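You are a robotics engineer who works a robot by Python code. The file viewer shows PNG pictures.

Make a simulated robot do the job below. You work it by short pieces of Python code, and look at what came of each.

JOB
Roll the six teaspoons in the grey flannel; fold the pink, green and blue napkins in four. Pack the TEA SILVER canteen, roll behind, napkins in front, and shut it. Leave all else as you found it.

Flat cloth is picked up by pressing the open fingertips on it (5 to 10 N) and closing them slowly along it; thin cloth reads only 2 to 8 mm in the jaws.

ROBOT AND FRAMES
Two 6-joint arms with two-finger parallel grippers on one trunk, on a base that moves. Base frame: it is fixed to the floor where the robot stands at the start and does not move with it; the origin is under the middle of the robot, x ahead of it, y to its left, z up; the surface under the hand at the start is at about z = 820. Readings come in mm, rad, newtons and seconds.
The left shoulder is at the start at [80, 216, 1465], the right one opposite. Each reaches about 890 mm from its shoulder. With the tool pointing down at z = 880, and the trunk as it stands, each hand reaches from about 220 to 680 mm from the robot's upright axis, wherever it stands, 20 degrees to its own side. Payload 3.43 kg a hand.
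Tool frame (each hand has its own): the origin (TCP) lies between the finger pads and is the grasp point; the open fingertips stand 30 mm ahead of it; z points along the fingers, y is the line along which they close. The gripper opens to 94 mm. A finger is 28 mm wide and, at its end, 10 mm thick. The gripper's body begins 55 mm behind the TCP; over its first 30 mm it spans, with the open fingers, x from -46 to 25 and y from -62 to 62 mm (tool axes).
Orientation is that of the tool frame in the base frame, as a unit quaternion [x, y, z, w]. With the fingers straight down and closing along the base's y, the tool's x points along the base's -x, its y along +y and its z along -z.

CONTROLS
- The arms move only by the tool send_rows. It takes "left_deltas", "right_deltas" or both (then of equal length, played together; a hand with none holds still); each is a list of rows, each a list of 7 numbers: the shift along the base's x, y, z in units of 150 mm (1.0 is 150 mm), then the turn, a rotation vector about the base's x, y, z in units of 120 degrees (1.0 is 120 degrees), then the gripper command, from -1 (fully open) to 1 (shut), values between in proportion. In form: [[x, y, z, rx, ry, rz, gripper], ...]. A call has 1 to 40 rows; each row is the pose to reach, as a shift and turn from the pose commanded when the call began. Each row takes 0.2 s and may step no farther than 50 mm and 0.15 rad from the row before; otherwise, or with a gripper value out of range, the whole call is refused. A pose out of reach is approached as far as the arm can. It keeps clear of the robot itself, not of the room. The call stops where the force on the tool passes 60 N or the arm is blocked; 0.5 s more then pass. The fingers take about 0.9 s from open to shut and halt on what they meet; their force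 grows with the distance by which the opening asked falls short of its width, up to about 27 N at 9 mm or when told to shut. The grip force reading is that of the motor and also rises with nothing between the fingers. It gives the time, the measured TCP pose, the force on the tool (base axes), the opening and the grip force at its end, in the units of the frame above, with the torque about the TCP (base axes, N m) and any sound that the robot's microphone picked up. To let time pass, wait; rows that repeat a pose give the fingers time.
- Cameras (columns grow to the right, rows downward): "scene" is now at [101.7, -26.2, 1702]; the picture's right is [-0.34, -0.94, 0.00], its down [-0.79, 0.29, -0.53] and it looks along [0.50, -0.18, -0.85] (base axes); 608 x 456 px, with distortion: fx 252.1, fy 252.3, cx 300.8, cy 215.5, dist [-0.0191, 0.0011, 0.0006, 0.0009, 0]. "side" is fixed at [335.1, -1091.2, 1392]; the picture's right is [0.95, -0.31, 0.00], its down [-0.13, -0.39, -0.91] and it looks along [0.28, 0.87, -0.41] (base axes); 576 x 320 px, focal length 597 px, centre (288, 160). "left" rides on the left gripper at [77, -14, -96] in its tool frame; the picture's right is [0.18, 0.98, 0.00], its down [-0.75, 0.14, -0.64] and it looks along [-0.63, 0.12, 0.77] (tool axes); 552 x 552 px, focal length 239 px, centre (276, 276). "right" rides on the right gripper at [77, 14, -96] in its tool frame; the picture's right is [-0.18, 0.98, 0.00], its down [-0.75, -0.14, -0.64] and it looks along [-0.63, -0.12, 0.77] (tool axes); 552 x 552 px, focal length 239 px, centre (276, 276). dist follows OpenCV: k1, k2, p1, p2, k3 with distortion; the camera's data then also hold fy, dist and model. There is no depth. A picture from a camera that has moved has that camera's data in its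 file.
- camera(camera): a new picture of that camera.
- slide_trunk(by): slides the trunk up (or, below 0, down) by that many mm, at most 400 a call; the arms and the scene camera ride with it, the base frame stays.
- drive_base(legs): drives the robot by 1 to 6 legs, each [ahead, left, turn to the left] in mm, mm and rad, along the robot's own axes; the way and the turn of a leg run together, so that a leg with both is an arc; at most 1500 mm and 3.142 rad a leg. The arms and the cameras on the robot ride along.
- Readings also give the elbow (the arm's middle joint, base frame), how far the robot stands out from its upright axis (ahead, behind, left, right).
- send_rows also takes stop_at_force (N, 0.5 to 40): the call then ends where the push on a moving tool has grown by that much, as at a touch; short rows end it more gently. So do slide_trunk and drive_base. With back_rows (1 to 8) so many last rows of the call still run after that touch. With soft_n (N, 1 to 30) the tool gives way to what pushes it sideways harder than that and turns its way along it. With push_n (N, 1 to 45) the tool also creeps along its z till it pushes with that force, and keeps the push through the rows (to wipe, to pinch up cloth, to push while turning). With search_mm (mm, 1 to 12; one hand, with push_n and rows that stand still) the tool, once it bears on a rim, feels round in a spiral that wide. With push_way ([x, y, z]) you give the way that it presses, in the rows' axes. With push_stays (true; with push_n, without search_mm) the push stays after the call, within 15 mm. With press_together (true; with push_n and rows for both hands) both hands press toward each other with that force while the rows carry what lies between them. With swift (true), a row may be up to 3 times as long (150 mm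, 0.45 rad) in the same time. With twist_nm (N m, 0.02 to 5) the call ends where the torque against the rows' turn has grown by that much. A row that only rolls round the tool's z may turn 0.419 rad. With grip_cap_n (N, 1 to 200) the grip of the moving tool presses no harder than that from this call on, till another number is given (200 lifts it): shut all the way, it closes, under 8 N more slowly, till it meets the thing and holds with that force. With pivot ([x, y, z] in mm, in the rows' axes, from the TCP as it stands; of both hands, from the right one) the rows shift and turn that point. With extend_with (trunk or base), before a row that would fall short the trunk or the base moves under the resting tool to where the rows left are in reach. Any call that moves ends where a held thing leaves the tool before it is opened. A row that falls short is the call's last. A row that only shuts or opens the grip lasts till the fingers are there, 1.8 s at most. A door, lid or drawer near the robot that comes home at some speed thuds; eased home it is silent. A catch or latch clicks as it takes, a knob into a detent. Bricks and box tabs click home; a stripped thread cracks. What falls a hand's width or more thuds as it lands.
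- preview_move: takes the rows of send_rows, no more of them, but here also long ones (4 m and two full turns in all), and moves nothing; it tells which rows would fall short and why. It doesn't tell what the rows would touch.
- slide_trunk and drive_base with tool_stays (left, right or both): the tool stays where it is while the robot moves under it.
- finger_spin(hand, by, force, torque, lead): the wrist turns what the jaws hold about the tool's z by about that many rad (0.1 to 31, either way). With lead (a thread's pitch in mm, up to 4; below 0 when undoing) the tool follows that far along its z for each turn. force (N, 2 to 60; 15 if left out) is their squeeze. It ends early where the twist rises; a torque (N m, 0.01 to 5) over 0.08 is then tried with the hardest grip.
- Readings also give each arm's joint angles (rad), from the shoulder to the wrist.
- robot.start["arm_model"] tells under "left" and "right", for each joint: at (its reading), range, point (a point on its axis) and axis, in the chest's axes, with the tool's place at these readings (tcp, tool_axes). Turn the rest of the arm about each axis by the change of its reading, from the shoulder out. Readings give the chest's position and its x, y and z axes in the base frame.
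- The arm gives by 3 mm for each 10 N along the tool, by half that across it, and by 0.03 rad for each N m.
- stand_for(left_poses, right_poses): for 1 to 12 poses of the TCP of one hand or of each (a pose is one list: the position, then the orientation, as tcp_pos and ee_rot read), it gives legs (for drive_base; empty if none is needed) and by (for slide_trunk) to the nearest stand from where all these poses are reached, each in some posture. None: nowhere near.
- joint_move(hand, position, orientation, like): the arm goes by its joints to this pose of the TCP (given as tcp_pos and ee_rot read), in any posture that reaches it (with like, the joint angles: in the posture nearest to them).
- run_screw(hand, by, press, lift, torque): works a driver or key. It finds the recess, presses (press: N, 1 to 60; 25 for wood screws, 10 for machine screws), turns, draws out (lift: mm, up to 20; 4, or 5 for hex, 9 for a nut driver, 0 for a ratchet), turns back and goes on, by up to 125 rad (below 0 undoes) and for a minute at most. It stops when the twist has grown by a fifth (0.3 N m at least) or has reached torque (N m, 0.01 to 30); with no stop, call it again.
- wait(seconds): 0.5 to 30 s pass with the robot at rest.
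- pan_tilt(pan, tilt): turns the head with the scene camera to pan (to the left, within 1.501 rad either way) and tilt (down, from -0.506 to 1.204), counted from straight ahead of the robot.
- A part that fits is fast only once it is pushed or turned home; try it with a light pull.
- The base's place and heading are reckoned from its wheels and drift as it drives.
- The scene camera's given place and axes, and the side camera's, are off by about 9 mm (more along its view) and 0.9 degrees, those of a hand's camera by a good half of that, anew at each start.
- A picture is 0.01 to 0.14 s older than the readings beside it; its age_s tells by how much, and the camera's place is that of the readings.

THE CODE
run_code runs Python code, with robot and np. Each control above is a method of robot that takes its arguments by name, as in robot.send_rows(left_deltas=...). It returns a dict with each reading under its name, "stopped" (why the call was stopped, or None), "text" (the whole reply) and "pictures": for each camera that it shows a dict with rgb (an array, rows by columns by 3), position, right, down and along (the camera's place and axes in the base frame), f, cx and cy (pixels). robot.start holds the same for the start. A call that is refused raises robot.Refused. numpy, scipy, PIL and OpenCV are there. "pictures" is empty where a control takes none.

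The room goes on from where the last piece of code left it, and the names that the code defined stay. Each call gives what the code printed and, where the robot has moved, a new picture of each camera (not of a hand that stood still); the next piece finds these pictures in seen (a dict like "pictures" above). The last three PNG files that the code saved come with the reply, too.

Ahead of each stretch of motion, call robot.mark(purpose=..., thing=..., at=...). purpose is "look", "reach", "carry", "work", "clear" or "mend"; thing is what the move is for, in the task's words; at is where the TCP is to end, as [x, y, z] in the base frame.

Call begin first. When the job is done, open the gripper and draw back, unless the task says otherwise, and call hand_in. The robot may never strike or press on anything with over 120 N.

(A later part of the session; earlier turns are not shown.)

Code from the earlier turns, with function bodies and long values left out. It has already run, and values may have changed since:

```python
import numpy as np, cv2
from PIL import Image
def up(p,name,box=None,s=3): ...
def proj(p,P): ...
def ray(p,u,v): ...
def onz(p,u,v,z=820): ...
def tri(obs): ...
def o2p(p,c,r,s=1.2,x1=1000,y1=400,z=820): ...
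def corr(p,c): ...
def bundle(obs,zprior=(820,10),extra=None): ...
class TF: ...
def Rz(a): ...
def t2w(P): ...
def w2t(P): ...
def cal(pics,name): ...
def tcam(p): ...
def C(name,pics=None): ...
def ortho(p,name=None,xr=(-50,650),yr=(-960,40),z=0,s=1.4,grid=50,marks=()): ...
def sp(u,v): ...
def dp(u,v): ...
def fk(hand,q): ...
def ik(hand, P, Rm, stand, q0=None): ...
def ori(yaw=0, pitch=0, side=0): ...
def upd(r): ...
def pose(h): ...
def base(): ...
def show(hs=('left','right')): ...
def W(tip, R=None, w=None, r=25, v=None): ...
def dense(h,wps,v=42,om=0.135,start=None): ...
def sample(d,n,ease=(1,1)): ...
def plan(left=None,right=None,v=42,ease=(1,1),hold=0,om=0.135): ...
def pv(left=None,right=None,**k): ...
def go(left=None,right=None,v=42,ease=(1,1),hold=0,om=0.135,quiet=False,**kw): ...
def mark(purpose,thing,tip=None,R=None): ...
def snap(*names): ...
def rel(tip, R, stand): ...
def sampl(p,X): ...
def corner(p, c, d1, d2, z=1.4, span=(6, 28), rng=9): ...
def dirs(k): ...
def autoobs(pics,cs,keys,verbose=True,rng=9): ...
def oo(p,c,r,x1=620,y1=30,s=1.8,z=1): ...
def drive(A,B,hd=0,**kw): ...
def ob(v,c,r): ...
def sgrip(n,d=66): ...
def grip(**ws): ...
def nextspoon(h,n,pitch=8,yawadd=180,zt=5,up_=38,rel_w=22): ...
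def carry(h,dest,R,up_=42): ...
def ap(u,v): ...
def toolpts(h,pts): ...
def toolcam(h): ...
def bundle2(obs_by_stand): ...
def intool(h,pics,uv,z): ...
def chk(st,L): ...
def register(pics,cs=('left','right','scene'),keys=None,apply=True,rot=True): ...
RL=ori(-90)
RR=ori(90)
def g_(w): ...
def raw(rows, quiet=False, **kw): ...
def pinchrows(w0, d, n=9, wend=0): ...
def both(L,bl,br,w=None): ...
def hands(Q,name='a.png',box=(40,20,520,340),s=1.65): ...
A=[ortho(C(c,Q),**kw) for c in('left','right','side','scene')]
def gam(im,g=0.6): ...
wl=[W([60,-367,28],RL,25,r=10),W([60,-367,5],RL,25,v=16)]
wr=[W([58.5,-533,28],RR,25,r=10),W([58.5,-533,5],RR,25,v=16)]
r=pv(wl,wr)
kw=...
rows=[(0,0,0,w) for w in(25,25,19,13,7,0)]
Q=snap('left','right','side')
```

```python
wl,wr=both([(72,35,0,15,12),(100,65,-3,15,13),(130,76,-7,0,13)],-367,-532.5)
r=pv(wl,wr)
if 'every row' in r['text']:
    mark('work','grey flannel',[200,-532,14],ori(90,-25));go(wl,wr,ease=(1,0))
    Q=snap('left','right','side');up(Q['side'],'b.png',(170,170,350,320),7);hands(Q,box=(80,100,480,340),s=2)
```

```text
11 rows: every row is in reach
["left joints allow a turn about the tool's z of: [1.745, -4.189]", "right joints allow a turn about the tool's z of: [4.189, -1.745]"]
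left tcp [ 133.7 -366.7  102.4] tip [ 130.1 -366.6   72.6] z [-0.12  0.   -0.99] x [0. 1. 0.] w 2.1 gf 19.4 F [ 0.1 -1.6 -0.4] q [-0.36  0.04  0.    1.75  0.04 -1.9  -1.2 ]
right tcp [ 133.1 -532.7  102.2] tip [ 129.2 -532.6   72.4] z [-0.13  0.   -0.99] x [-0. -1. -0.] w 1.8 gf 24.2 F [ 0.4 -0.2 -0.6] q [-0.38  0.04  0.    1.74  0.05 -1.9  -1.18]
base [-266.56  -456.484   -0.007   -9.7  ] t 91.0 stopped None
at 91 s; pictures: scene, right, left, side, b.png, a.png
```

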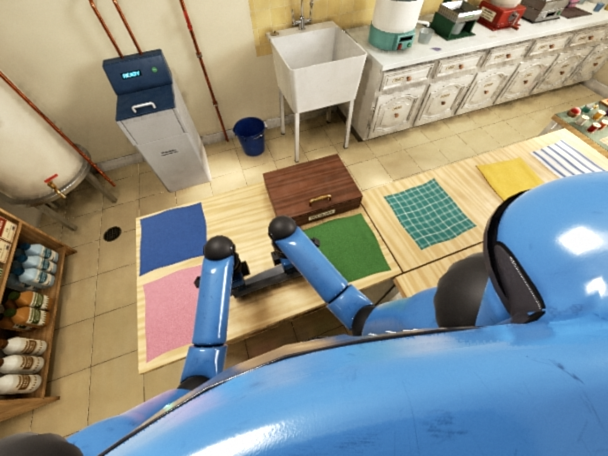

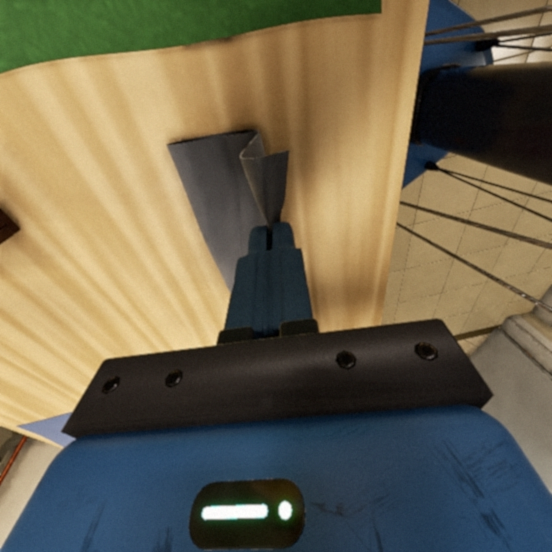

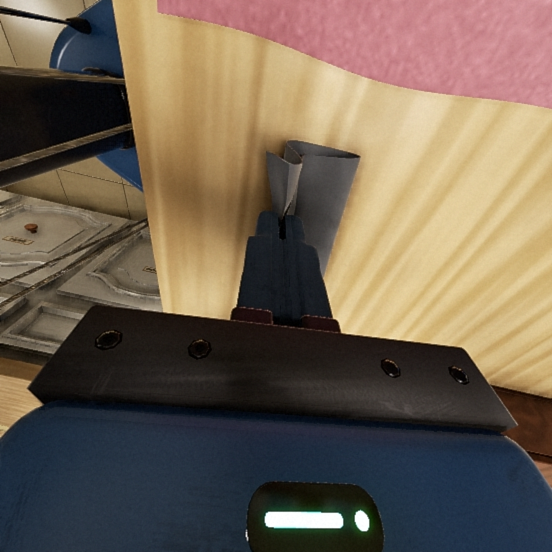

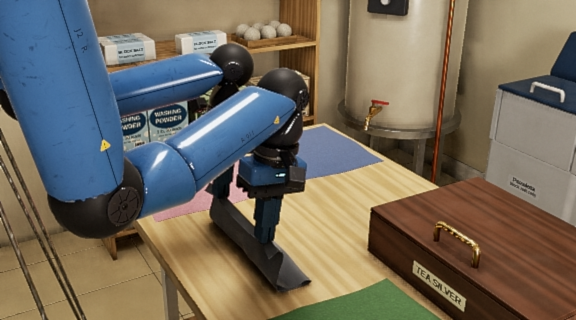

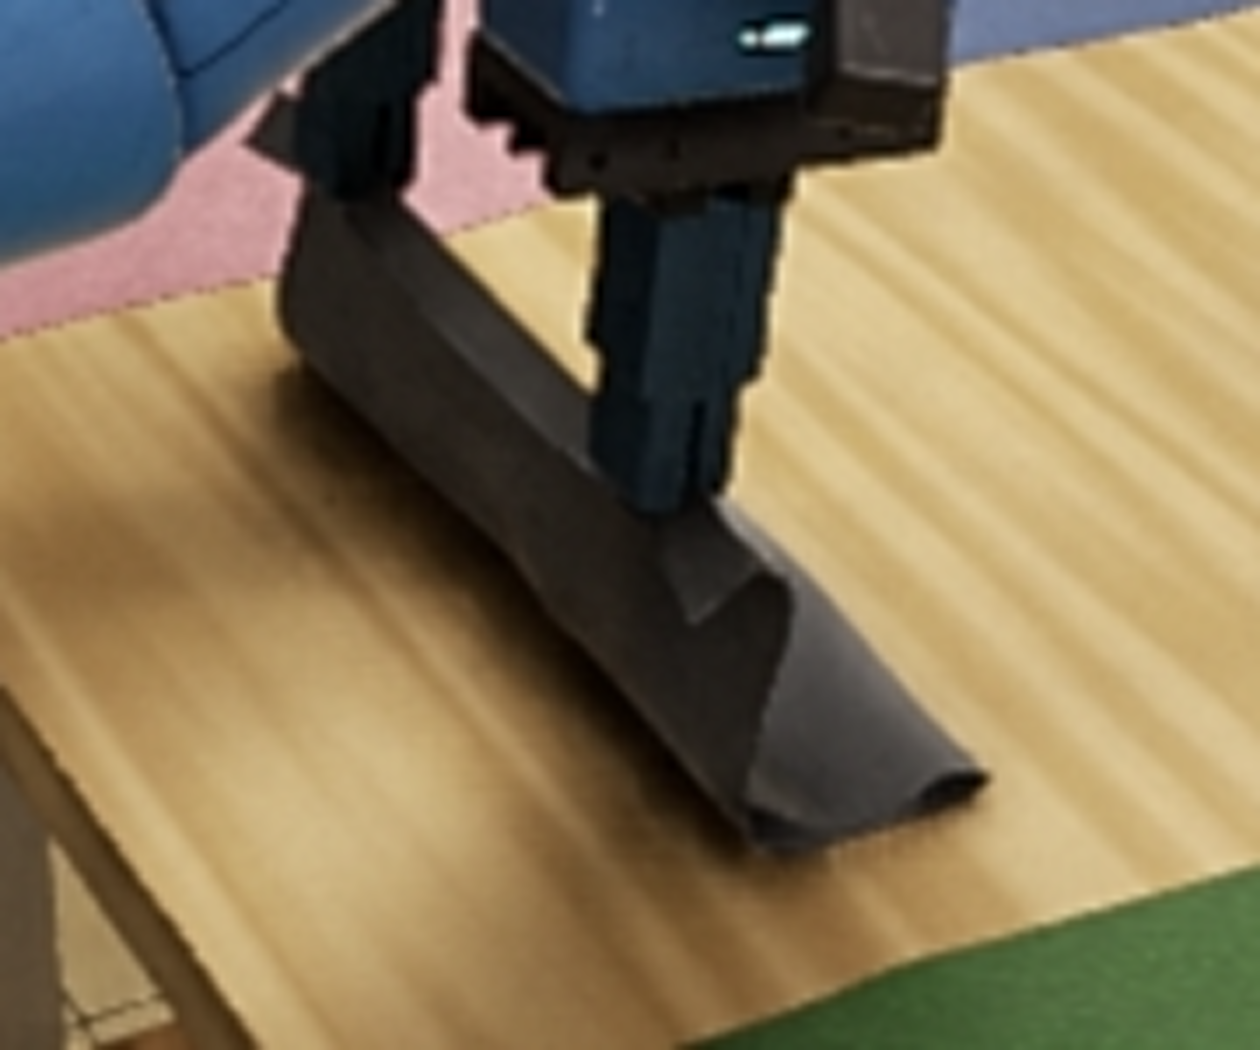

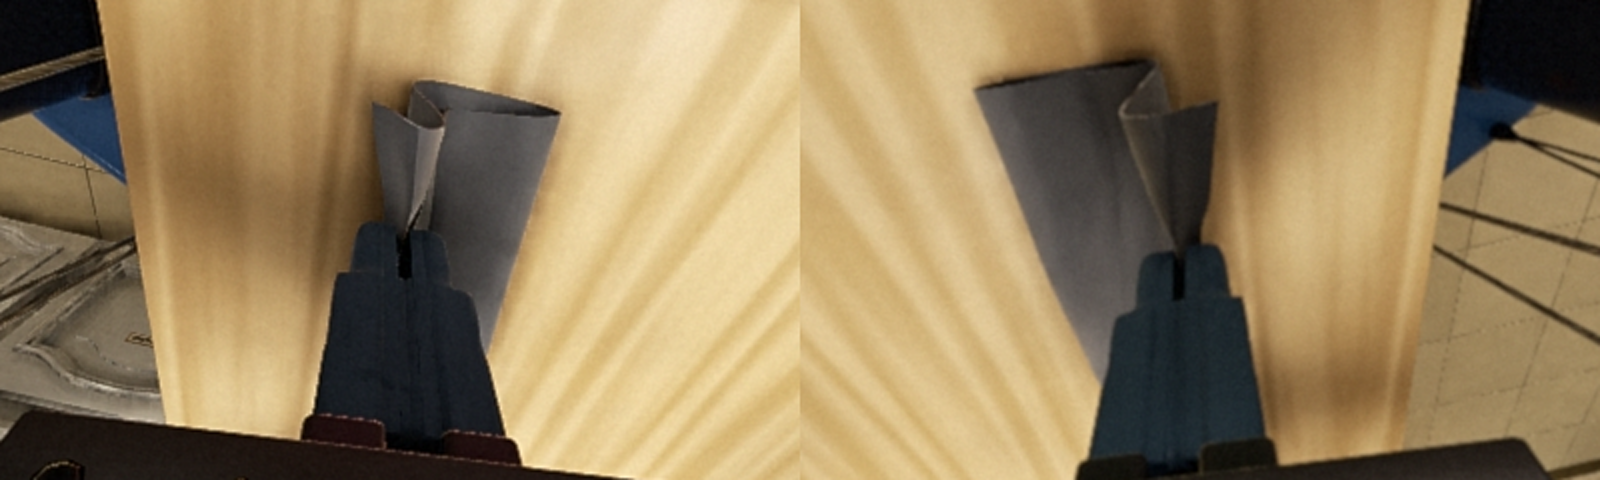

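```python
wl,wr=both([(152,84,-10,15,12),(186,64,-16,15,13),(208,38,-22,12,13),(217,15,-25,0,11)],-367,-532.5)
r=pv(wl,wr)
if 'every row' in r['text']:
    go(wl,wr,ease=(0,1))
    Q=snap('left','right','side','scene');up(Q['side'],'b.png',(190,180,370,320),7);hands(Q,box=(80,80,480,340),s=2)
    kw=dict(xr=(80,260),yr=(-610,-300),z=10,s=2.5,grid=20)
    A=[ortho(C(c,Q),**kw) for c in('left','right','side','scene')]
    Image.fromarray(np.vstack([np.hstack(A[:2]),np.hstack(A[2:])])).save('c.png')
```

```text
12 rows: every row is in reach
["left joints allow a turn about the tool's z of: [1.571, -4.189]", "right joints allow a turn about the tool's z of: [4.189, -1.571]"]
left tcp [ 230.  -367.2   41.5] tip [ 217.2 -367.2   14.4] z [-0.43 -0.   -0.9 ] x [-0.  1. -0.] w 2.1 gf 19.2 F [ 0.2 -0.9  0.7] q [-0.25  0.56  0.    0.75  0.11 -1.73 -1.32]
right tcp [ 229.6 -532.9   42.4] tip [ 217.  -532.9   15.2] z [-0.42 -0.   -0.91] x [ 0. -1.  0.] w 1.8 gf 23.3 F [-1.1  2.   1.4] q [-0.26  0.56  0.    0.75  0.11 -1.73 -1.31]
base [-266.56  -456.484   -0.007   -9.7  ] t 93.9 stopped None
at 95 s; pictures: scene, right, left, side, b.png, a.png, c.png
```

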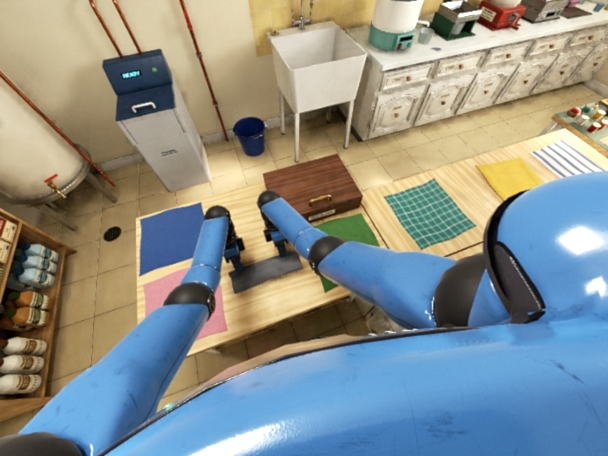

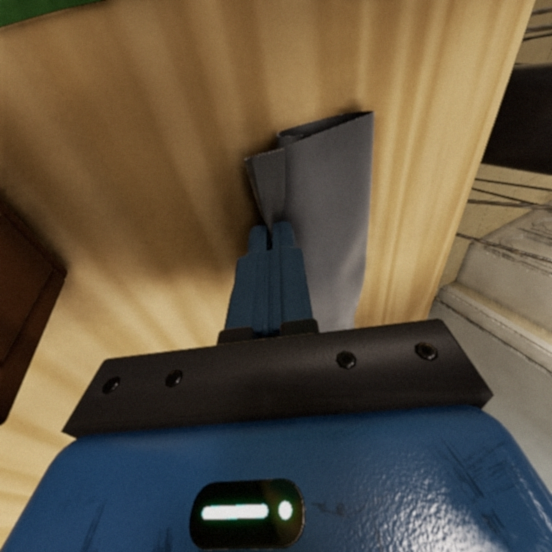

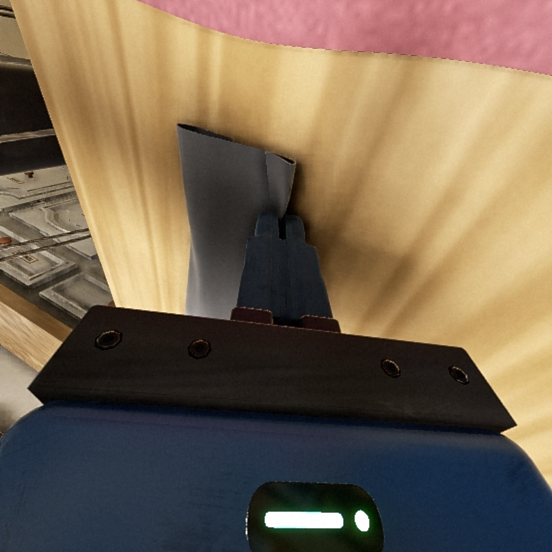

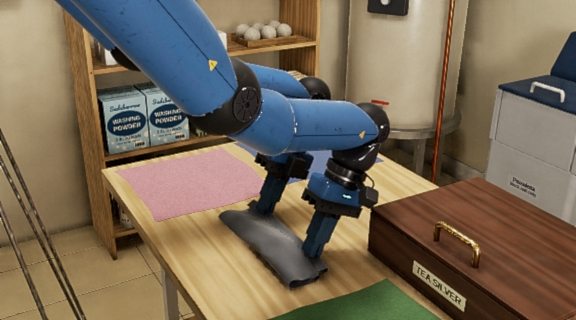

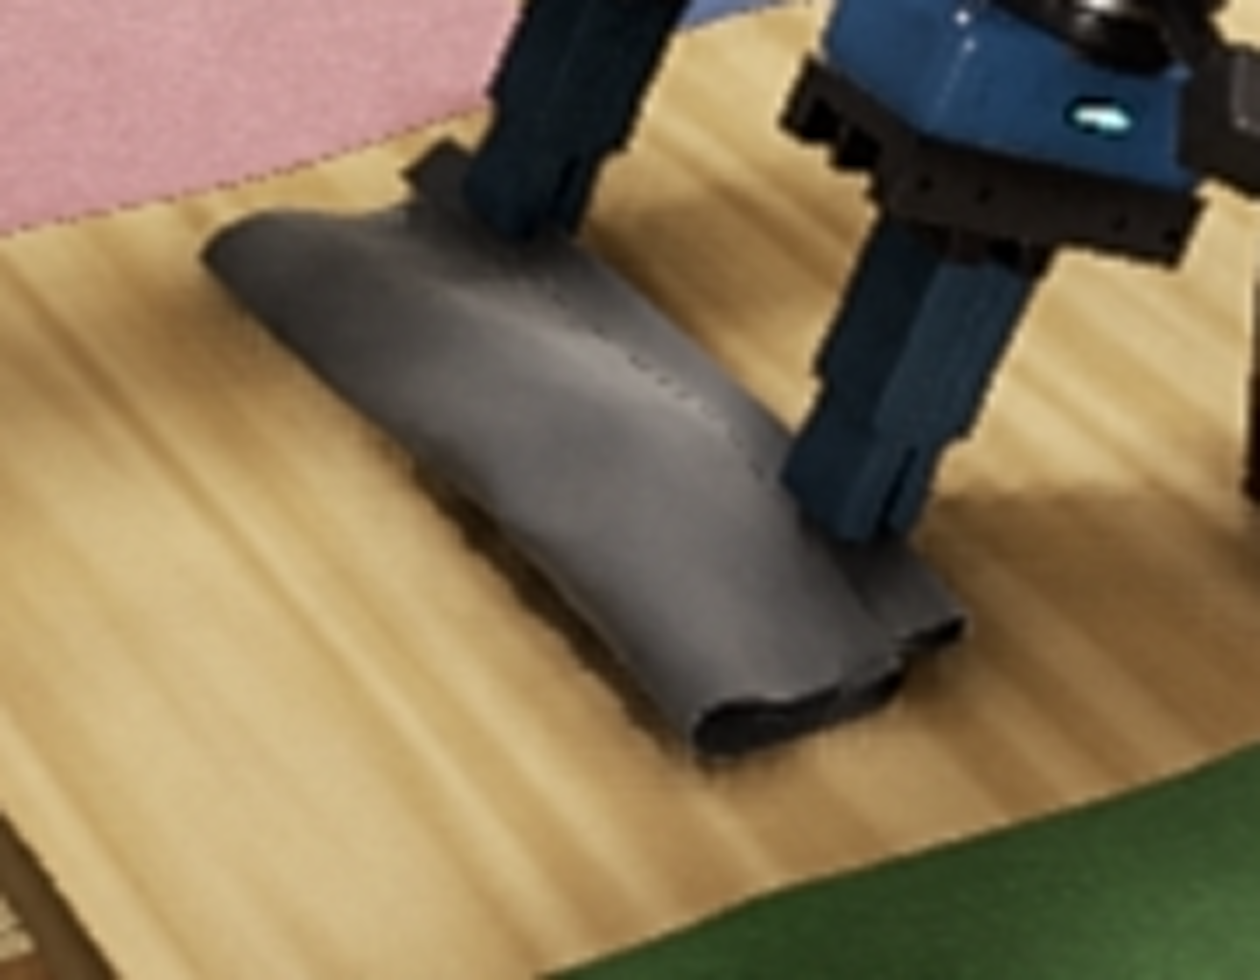

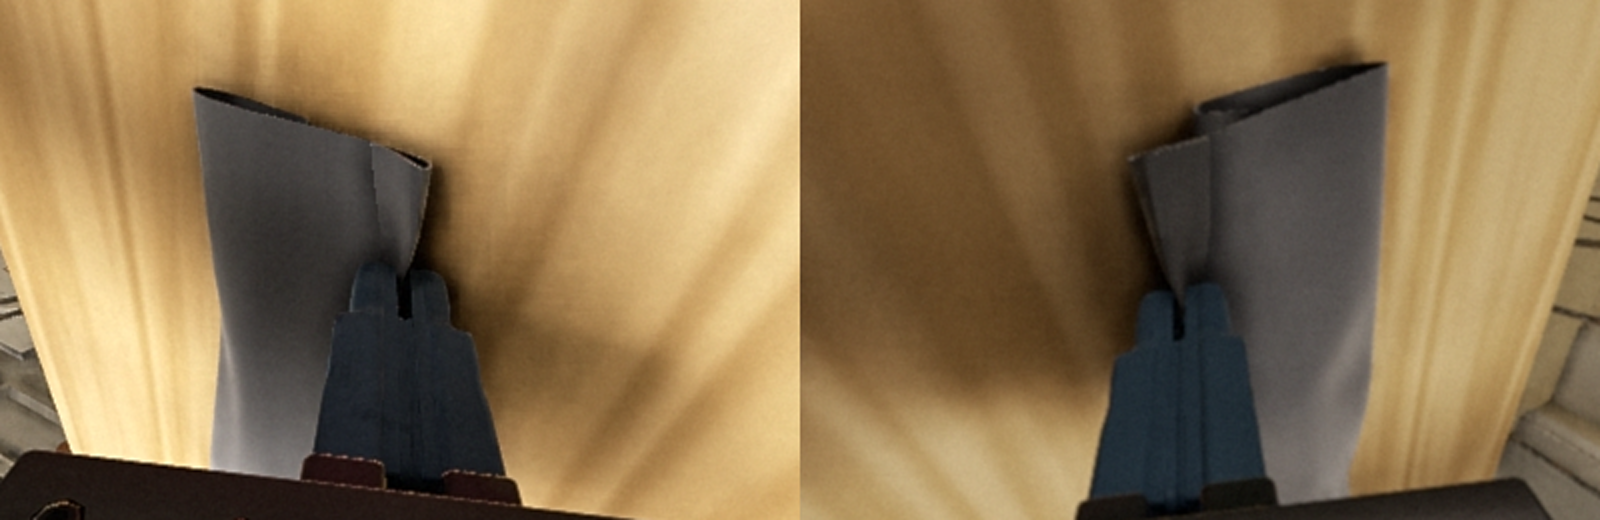

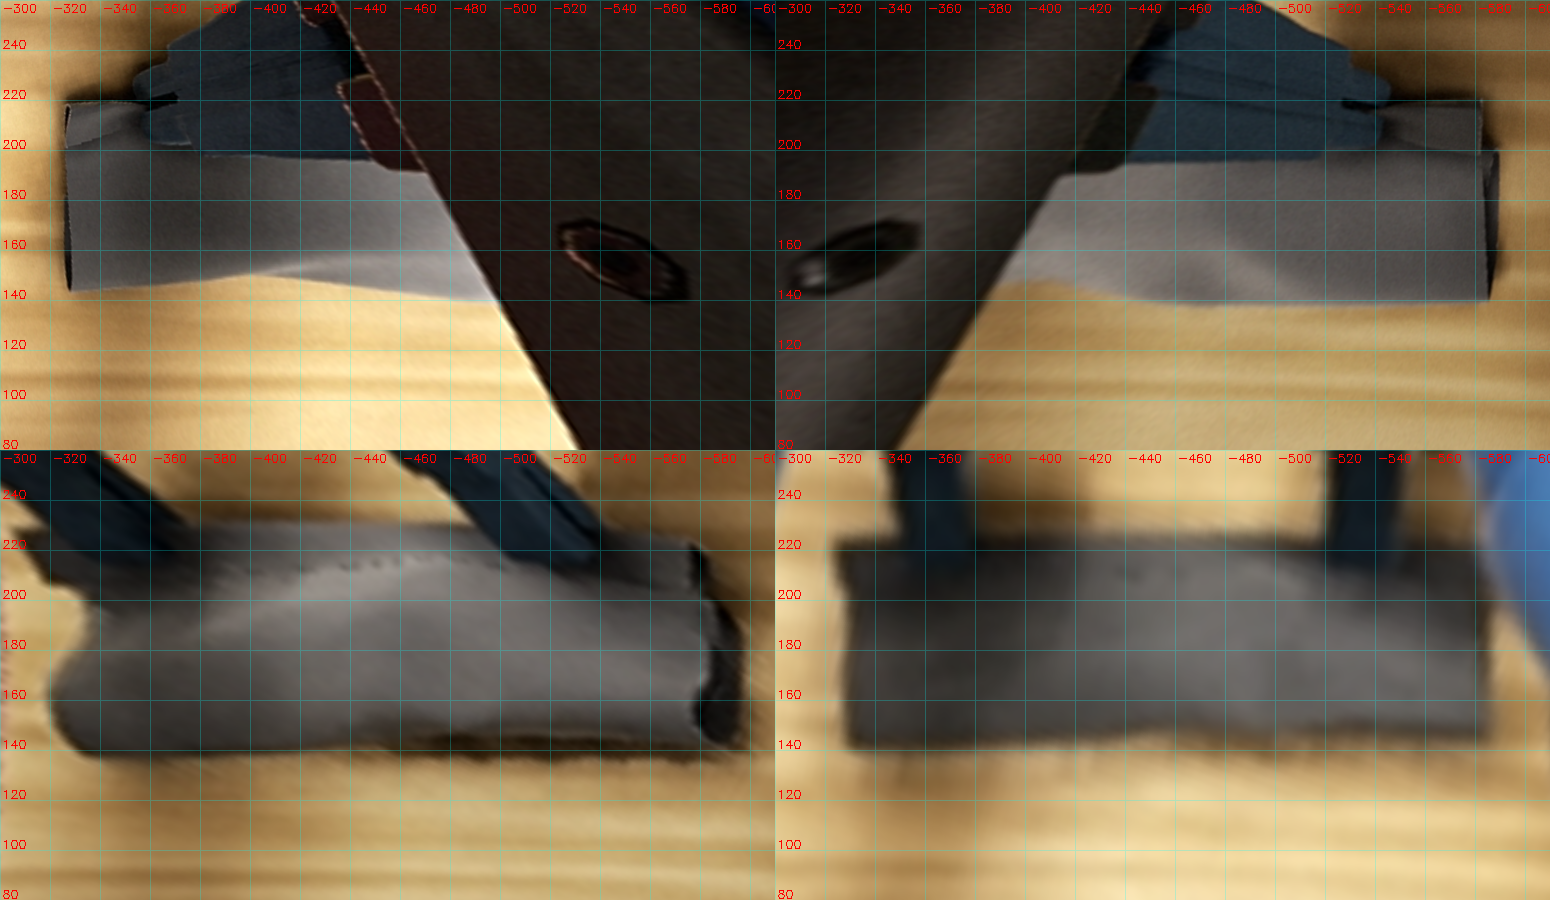

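```python
wl,wr=both([(219,7,6,0,12)],-367,-532.5)
go(wl,wr,quiet=True)
grip(left=14,right=14)
Q=snap('left','right','side');up(Q['side'],'c.png',(190,180,370,320),7)
wl,wr=both([(221,4.6,6,0,4),(258,4.4,6,6,9),(266,30,6,0,16)],-367,-531)
go(wl,wr)
Q=snap('left','right','side','scene');up(Q['side'],'b.png',(190,180,370,320),7);hands(Q,box=(60,60,500,340),s=1.8)
```

```text
["left joints allow a turn about the tool's z of: [1.745, -4.189]", "right joints allow a turn about the tool's z of: [4.189, -1.745]"]
['left_mean force: [1.14, 0.43, 0.64]', 'right_mean force: [-0.22, 0.22, 1.58]']
left tcp [ 215.4 -366.9   37.4] tip [ 218.6 -366.9    7.6] z [ 0.11  0.   -0.99] x [-0.  1. -0.] w 13.8 gf 0.1 F [1.1 0.6 0.6] q [-0.33  0.13  0.    1.44 -0.04 -1.46 -1.24]
right tcp [ 215.8 -532.    36.6] tip [ 218.9 -532.     6.8] z [ 0.1   0.   -0.99] x [ 0. -1. -0.] w 13.8 gf 0.0 F [-0.1  0.1  1.4] q [-0.35  0.14  0.    1.42 -0.04 -1.46 -1.23]
base [-266.56  -456.484   -0.007   -9.7  ] t 100.7 stopped None
["left joints allow a turn about the tool's z of: [1.745, -4.189]", "right joints allow a turn about the tool's z of: [4.189, -1.745]"]
left tcp [ 262.9 -366.6   59.7] tip [ 266.  -366.6   29.9] z [ 0.11  0.   -0.99] x [-0.  1. -0.] w 13.8 gf 0.0 F [ 0.5  0.4 -0.5] q [-0.29  0.26  0.    1.34 -0.03 -1.49 -1.27]
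right tcp [ 263.1 -531.4   59.5] tip [ 266.1 -531.4   29.7] z [ 0.1  -0.   -0.99] x [ 0. -1.  0.] w 13.8 gf 0.1 F [ 0.   0.2 -0.2] q [-0.31  0.27  0.    1.32 -0.03 -1.49 -1.26]
base [-266.56  -456.484   -0.007   -9.7  ] t 103.2 stopped None
at 103 s; pictures: scene, right, left, side, c.png, b.png, a.png
```

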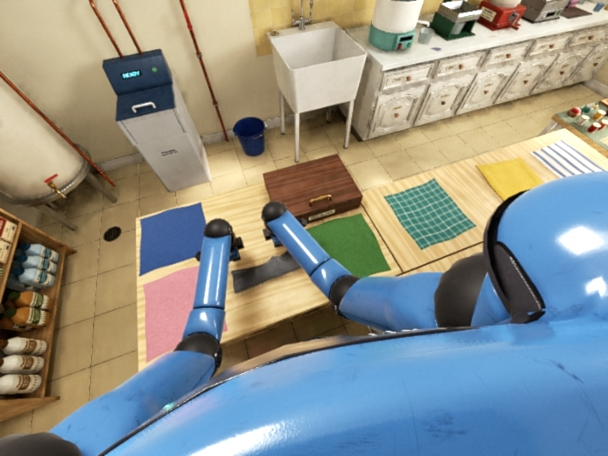

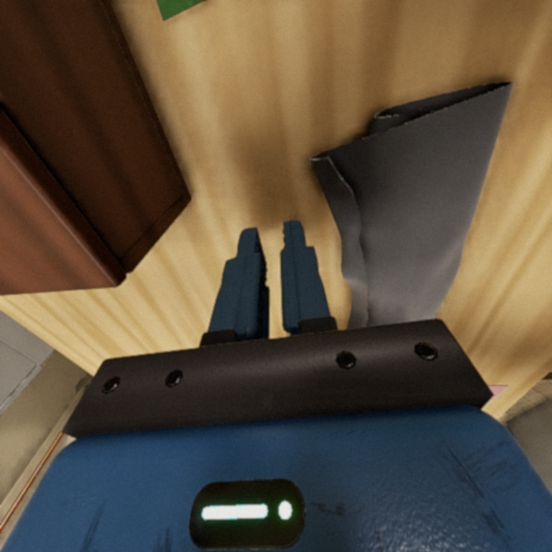

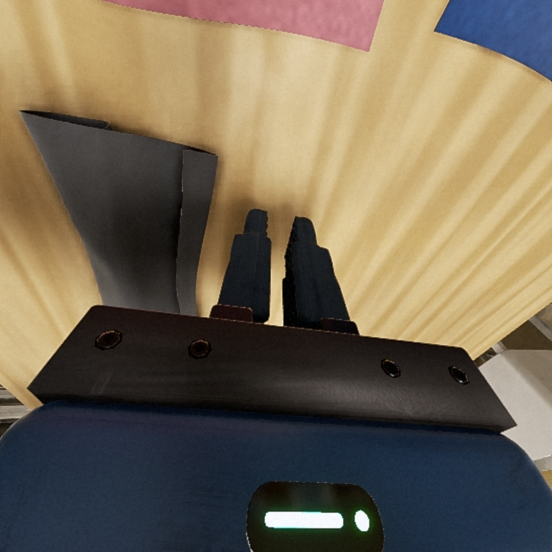

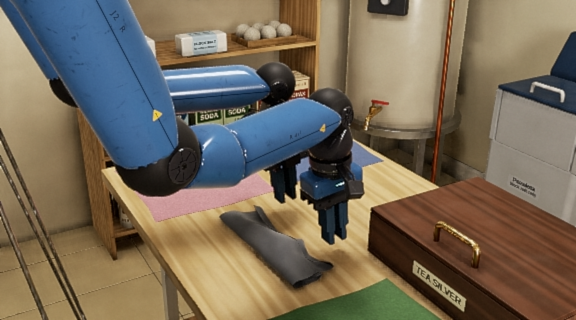

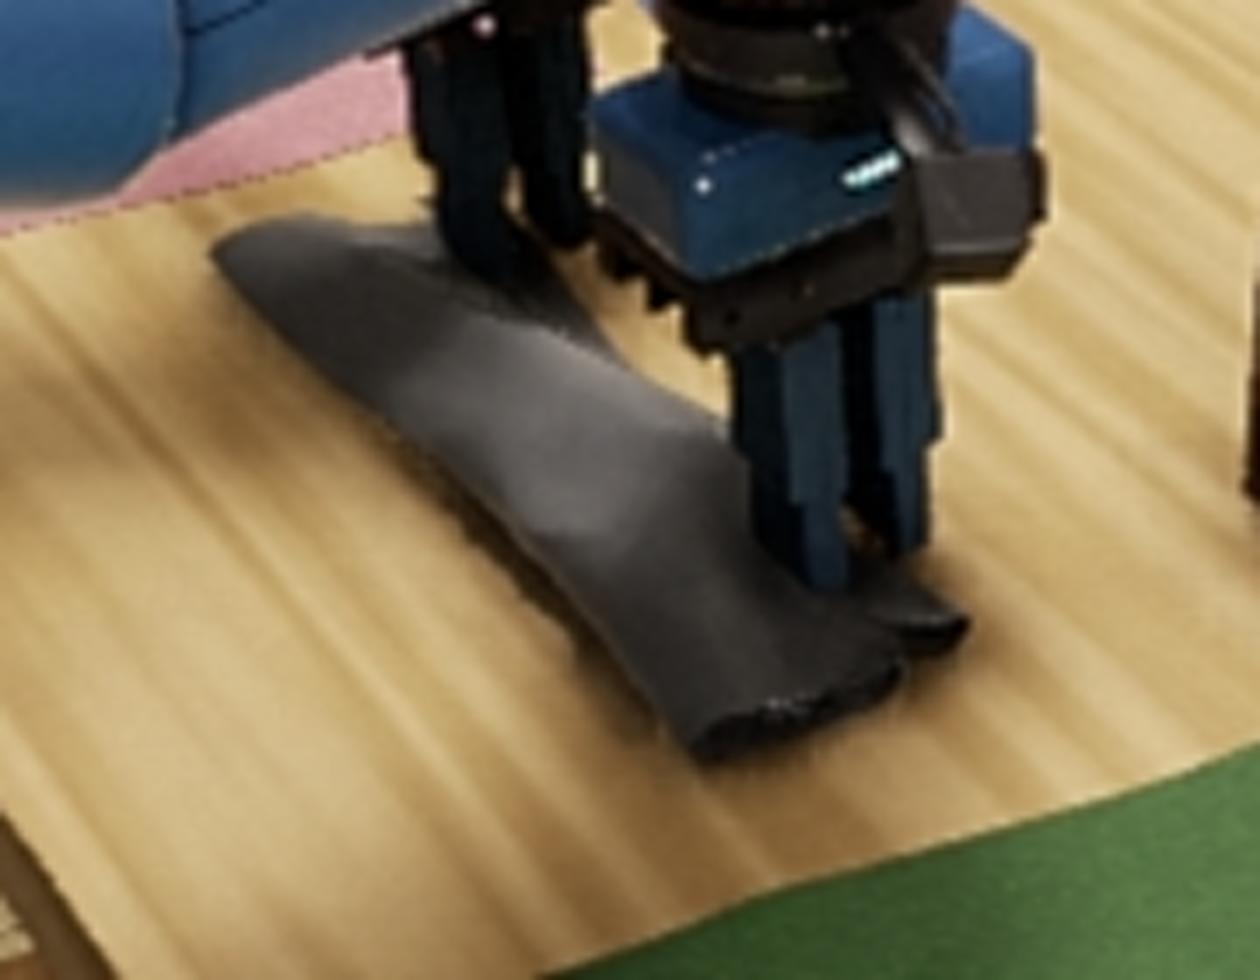

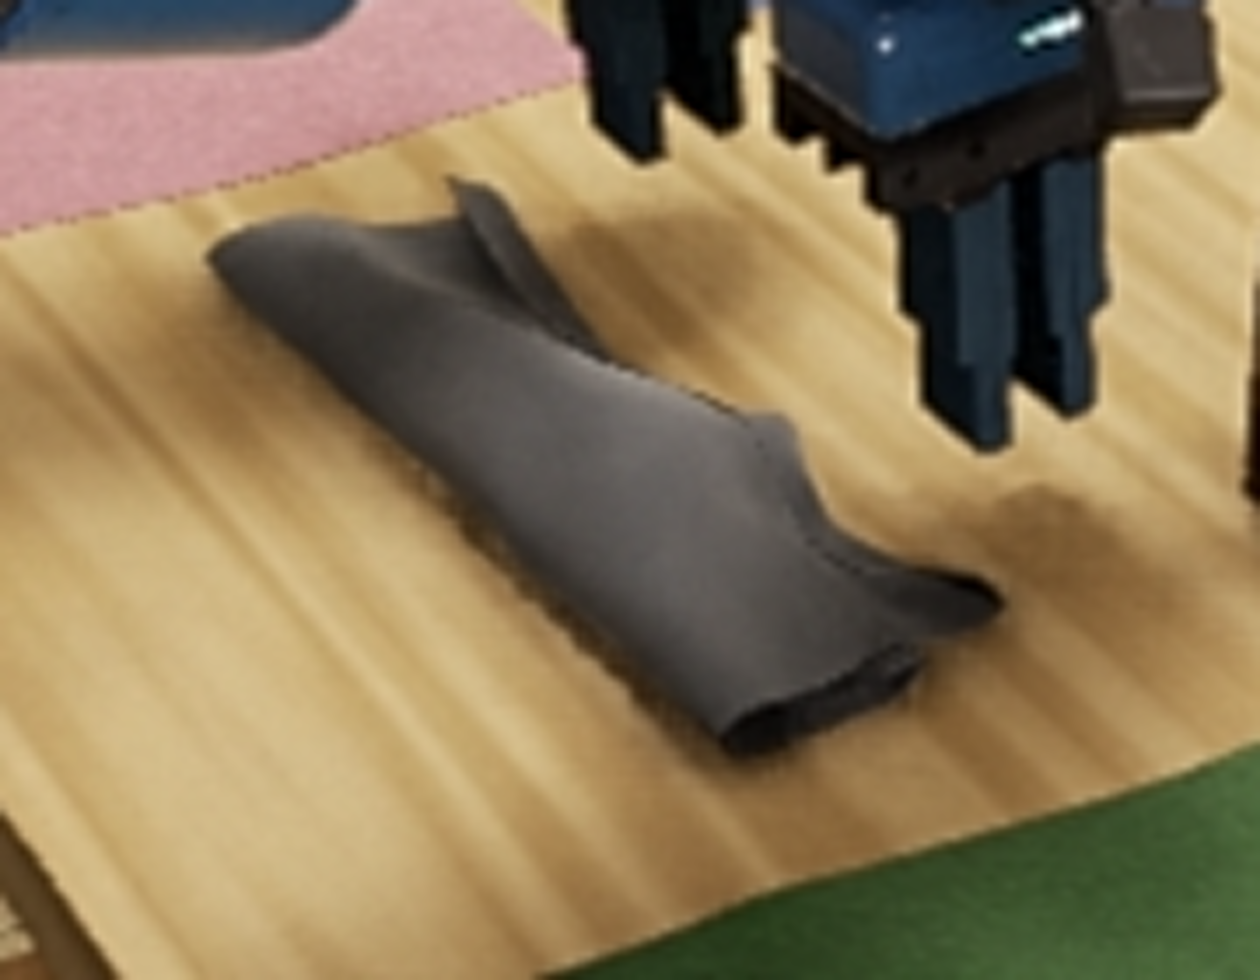

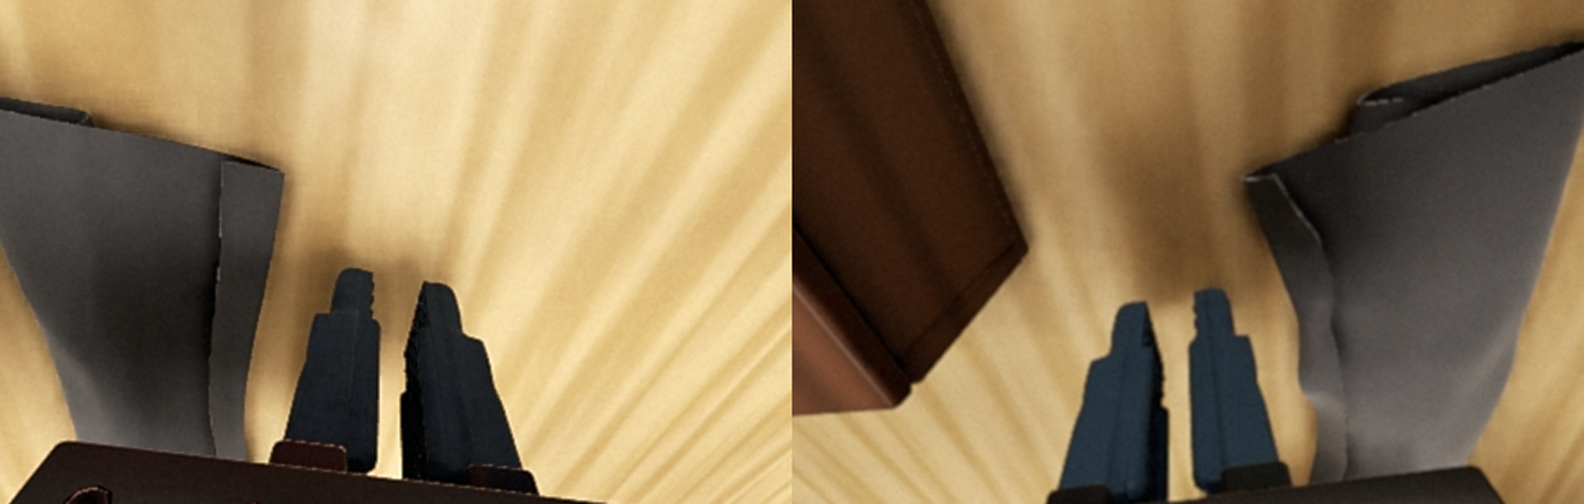

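```python
def quad(Q,name='c.png',cs=('left','right','side','scene'),**kw):
    A=[ortho(C(c,Q),**kw) for c in cs]
    if len(A)==4: im=np.vstack([np.hstack(A[:2]),np.hstack(A[2:])])
    else: im=np.hstack(A)
    Image.fromarray(gam(im,0.8)).save(name)
quad(Q,xr=(100,280),yr=(-610,-300),z=5,s=2.5,grid=20)
up(gam(np.hstack([Q['left']['rgb'][80:320,0:260],Q['right']['rgb'][60:300,280:540]])),'b.png',None,3)
```

```text
at 103 s; pictures: c.png, b.png
```

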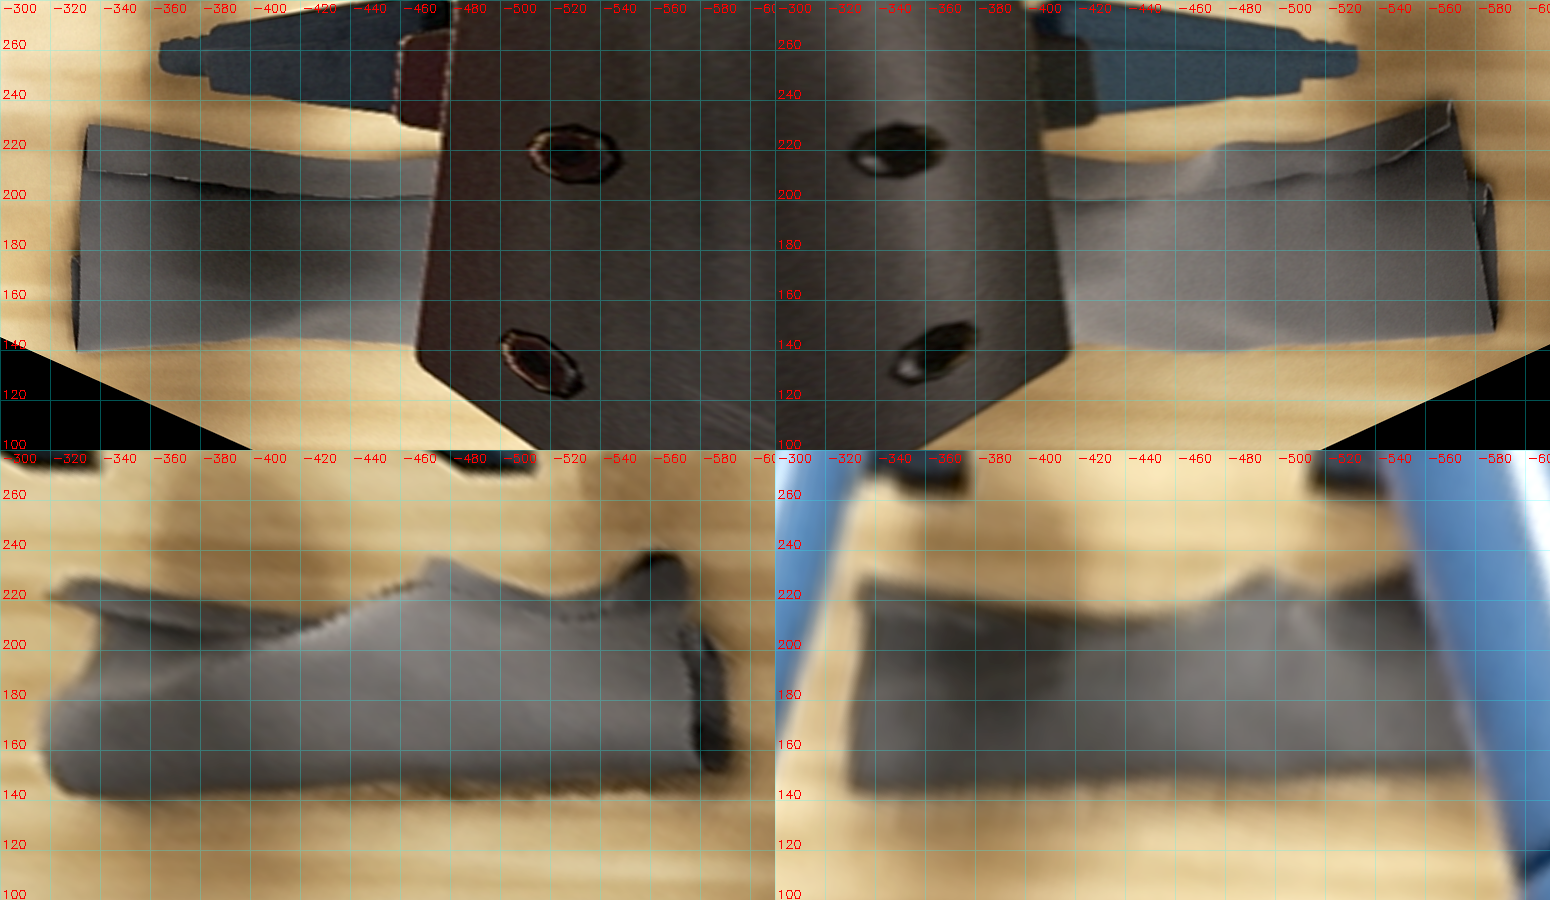

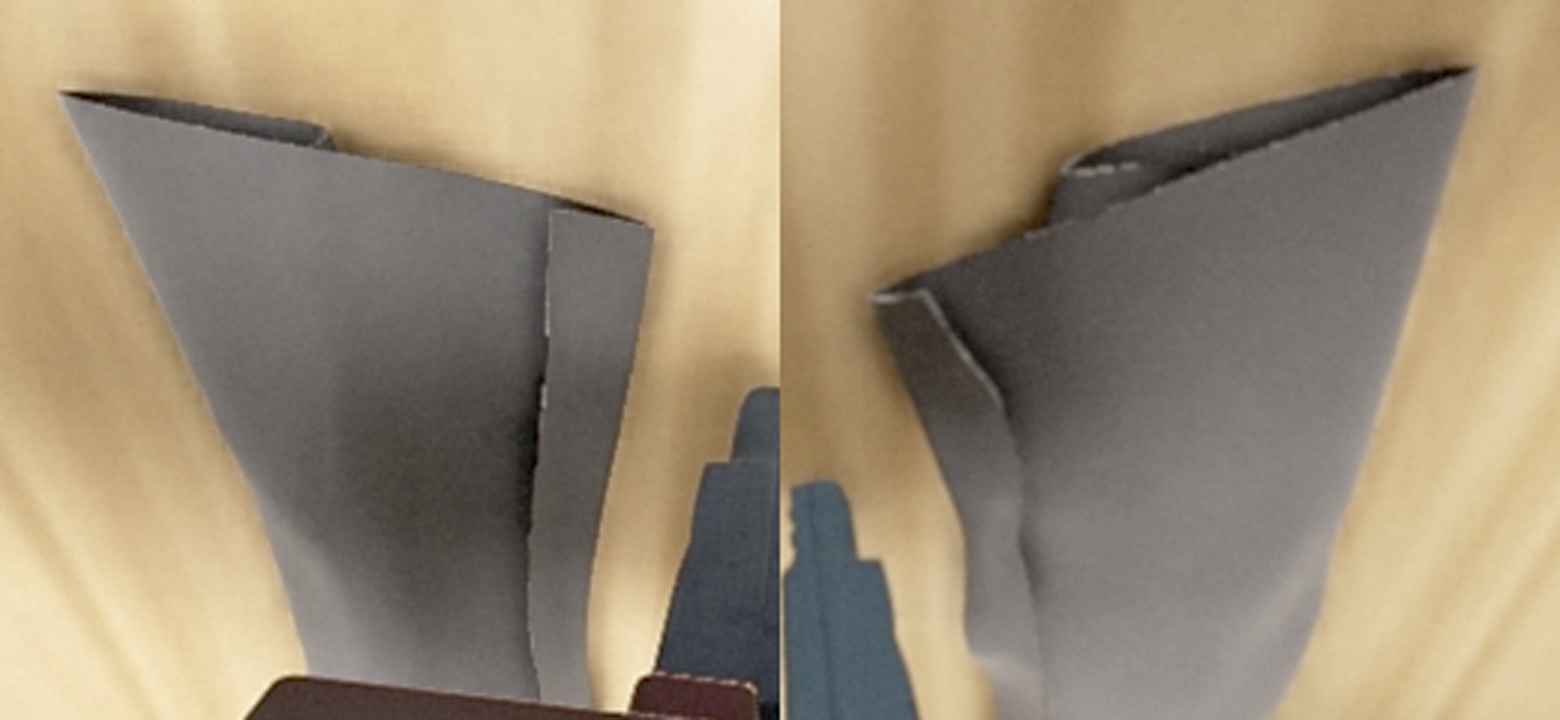

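```python
pr=C('right',Q);sd=C('side',Q);pl=C('left',Q)
print(tri([(pr,345,277),(sd,190+765/7,180+415/7)]))
print('right corner',tri([(pr,280+(872-780)/3,60+297/3),(sd,190+1003/7,180+600/7)]))
print('right near',tri([(pr,280+(1476-780)/3,60+68/3),(sd,190+720/7,180+738/7)]))
print('right fold',tri([(pr,280+(1062-780)/3,60+170/3),(sd,190+922/7,180+662/7)]))
print('left corner',tri([(pl,652/3,80+228/3),(sd,190+490/7,180+190/7)]))
Qs=[snap('side','right','scene') for i in range(6)]
def avg(Qs,c):return np.mean([q[c]['rgb'] for q in Qs],0).astype(np.uint8)
up(gam(avg(Qs,'side')[195:300,215:345],0.7),'a.png',None,11)
up(gam(avg(Qs,'right')[130:340,290:500],0.6),'b.png',None,5)
up(gam(avg(Qs,'scene')[235:305,220:320],0.7),'c.png',None,12)
```

```text
(array([ 222.027, -488.347,   17.536]), [array([0.3, 0.6]), array([0.2, 0.2])])
right corner (array([ 239.188, -569.823,    5.058]), [array([1. , 0.8]), array([0.4, 0.1])])
right near (array([ 149.38 , -588.024,    9.324]), [array([1. , 1.4]), array([0.4, 0.3])])
right fold (array([ 206.282, -584.887,    7.894]), [array([1.5, 1.5]), array([0.6, 0.3])])
left corner (array([ 228.345, -334.127,    6.457]), [array([-3. , -2.2]), array([ 0.9, -0.1])])
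at 103 s; pictures: a.png, b.png, c.png
```

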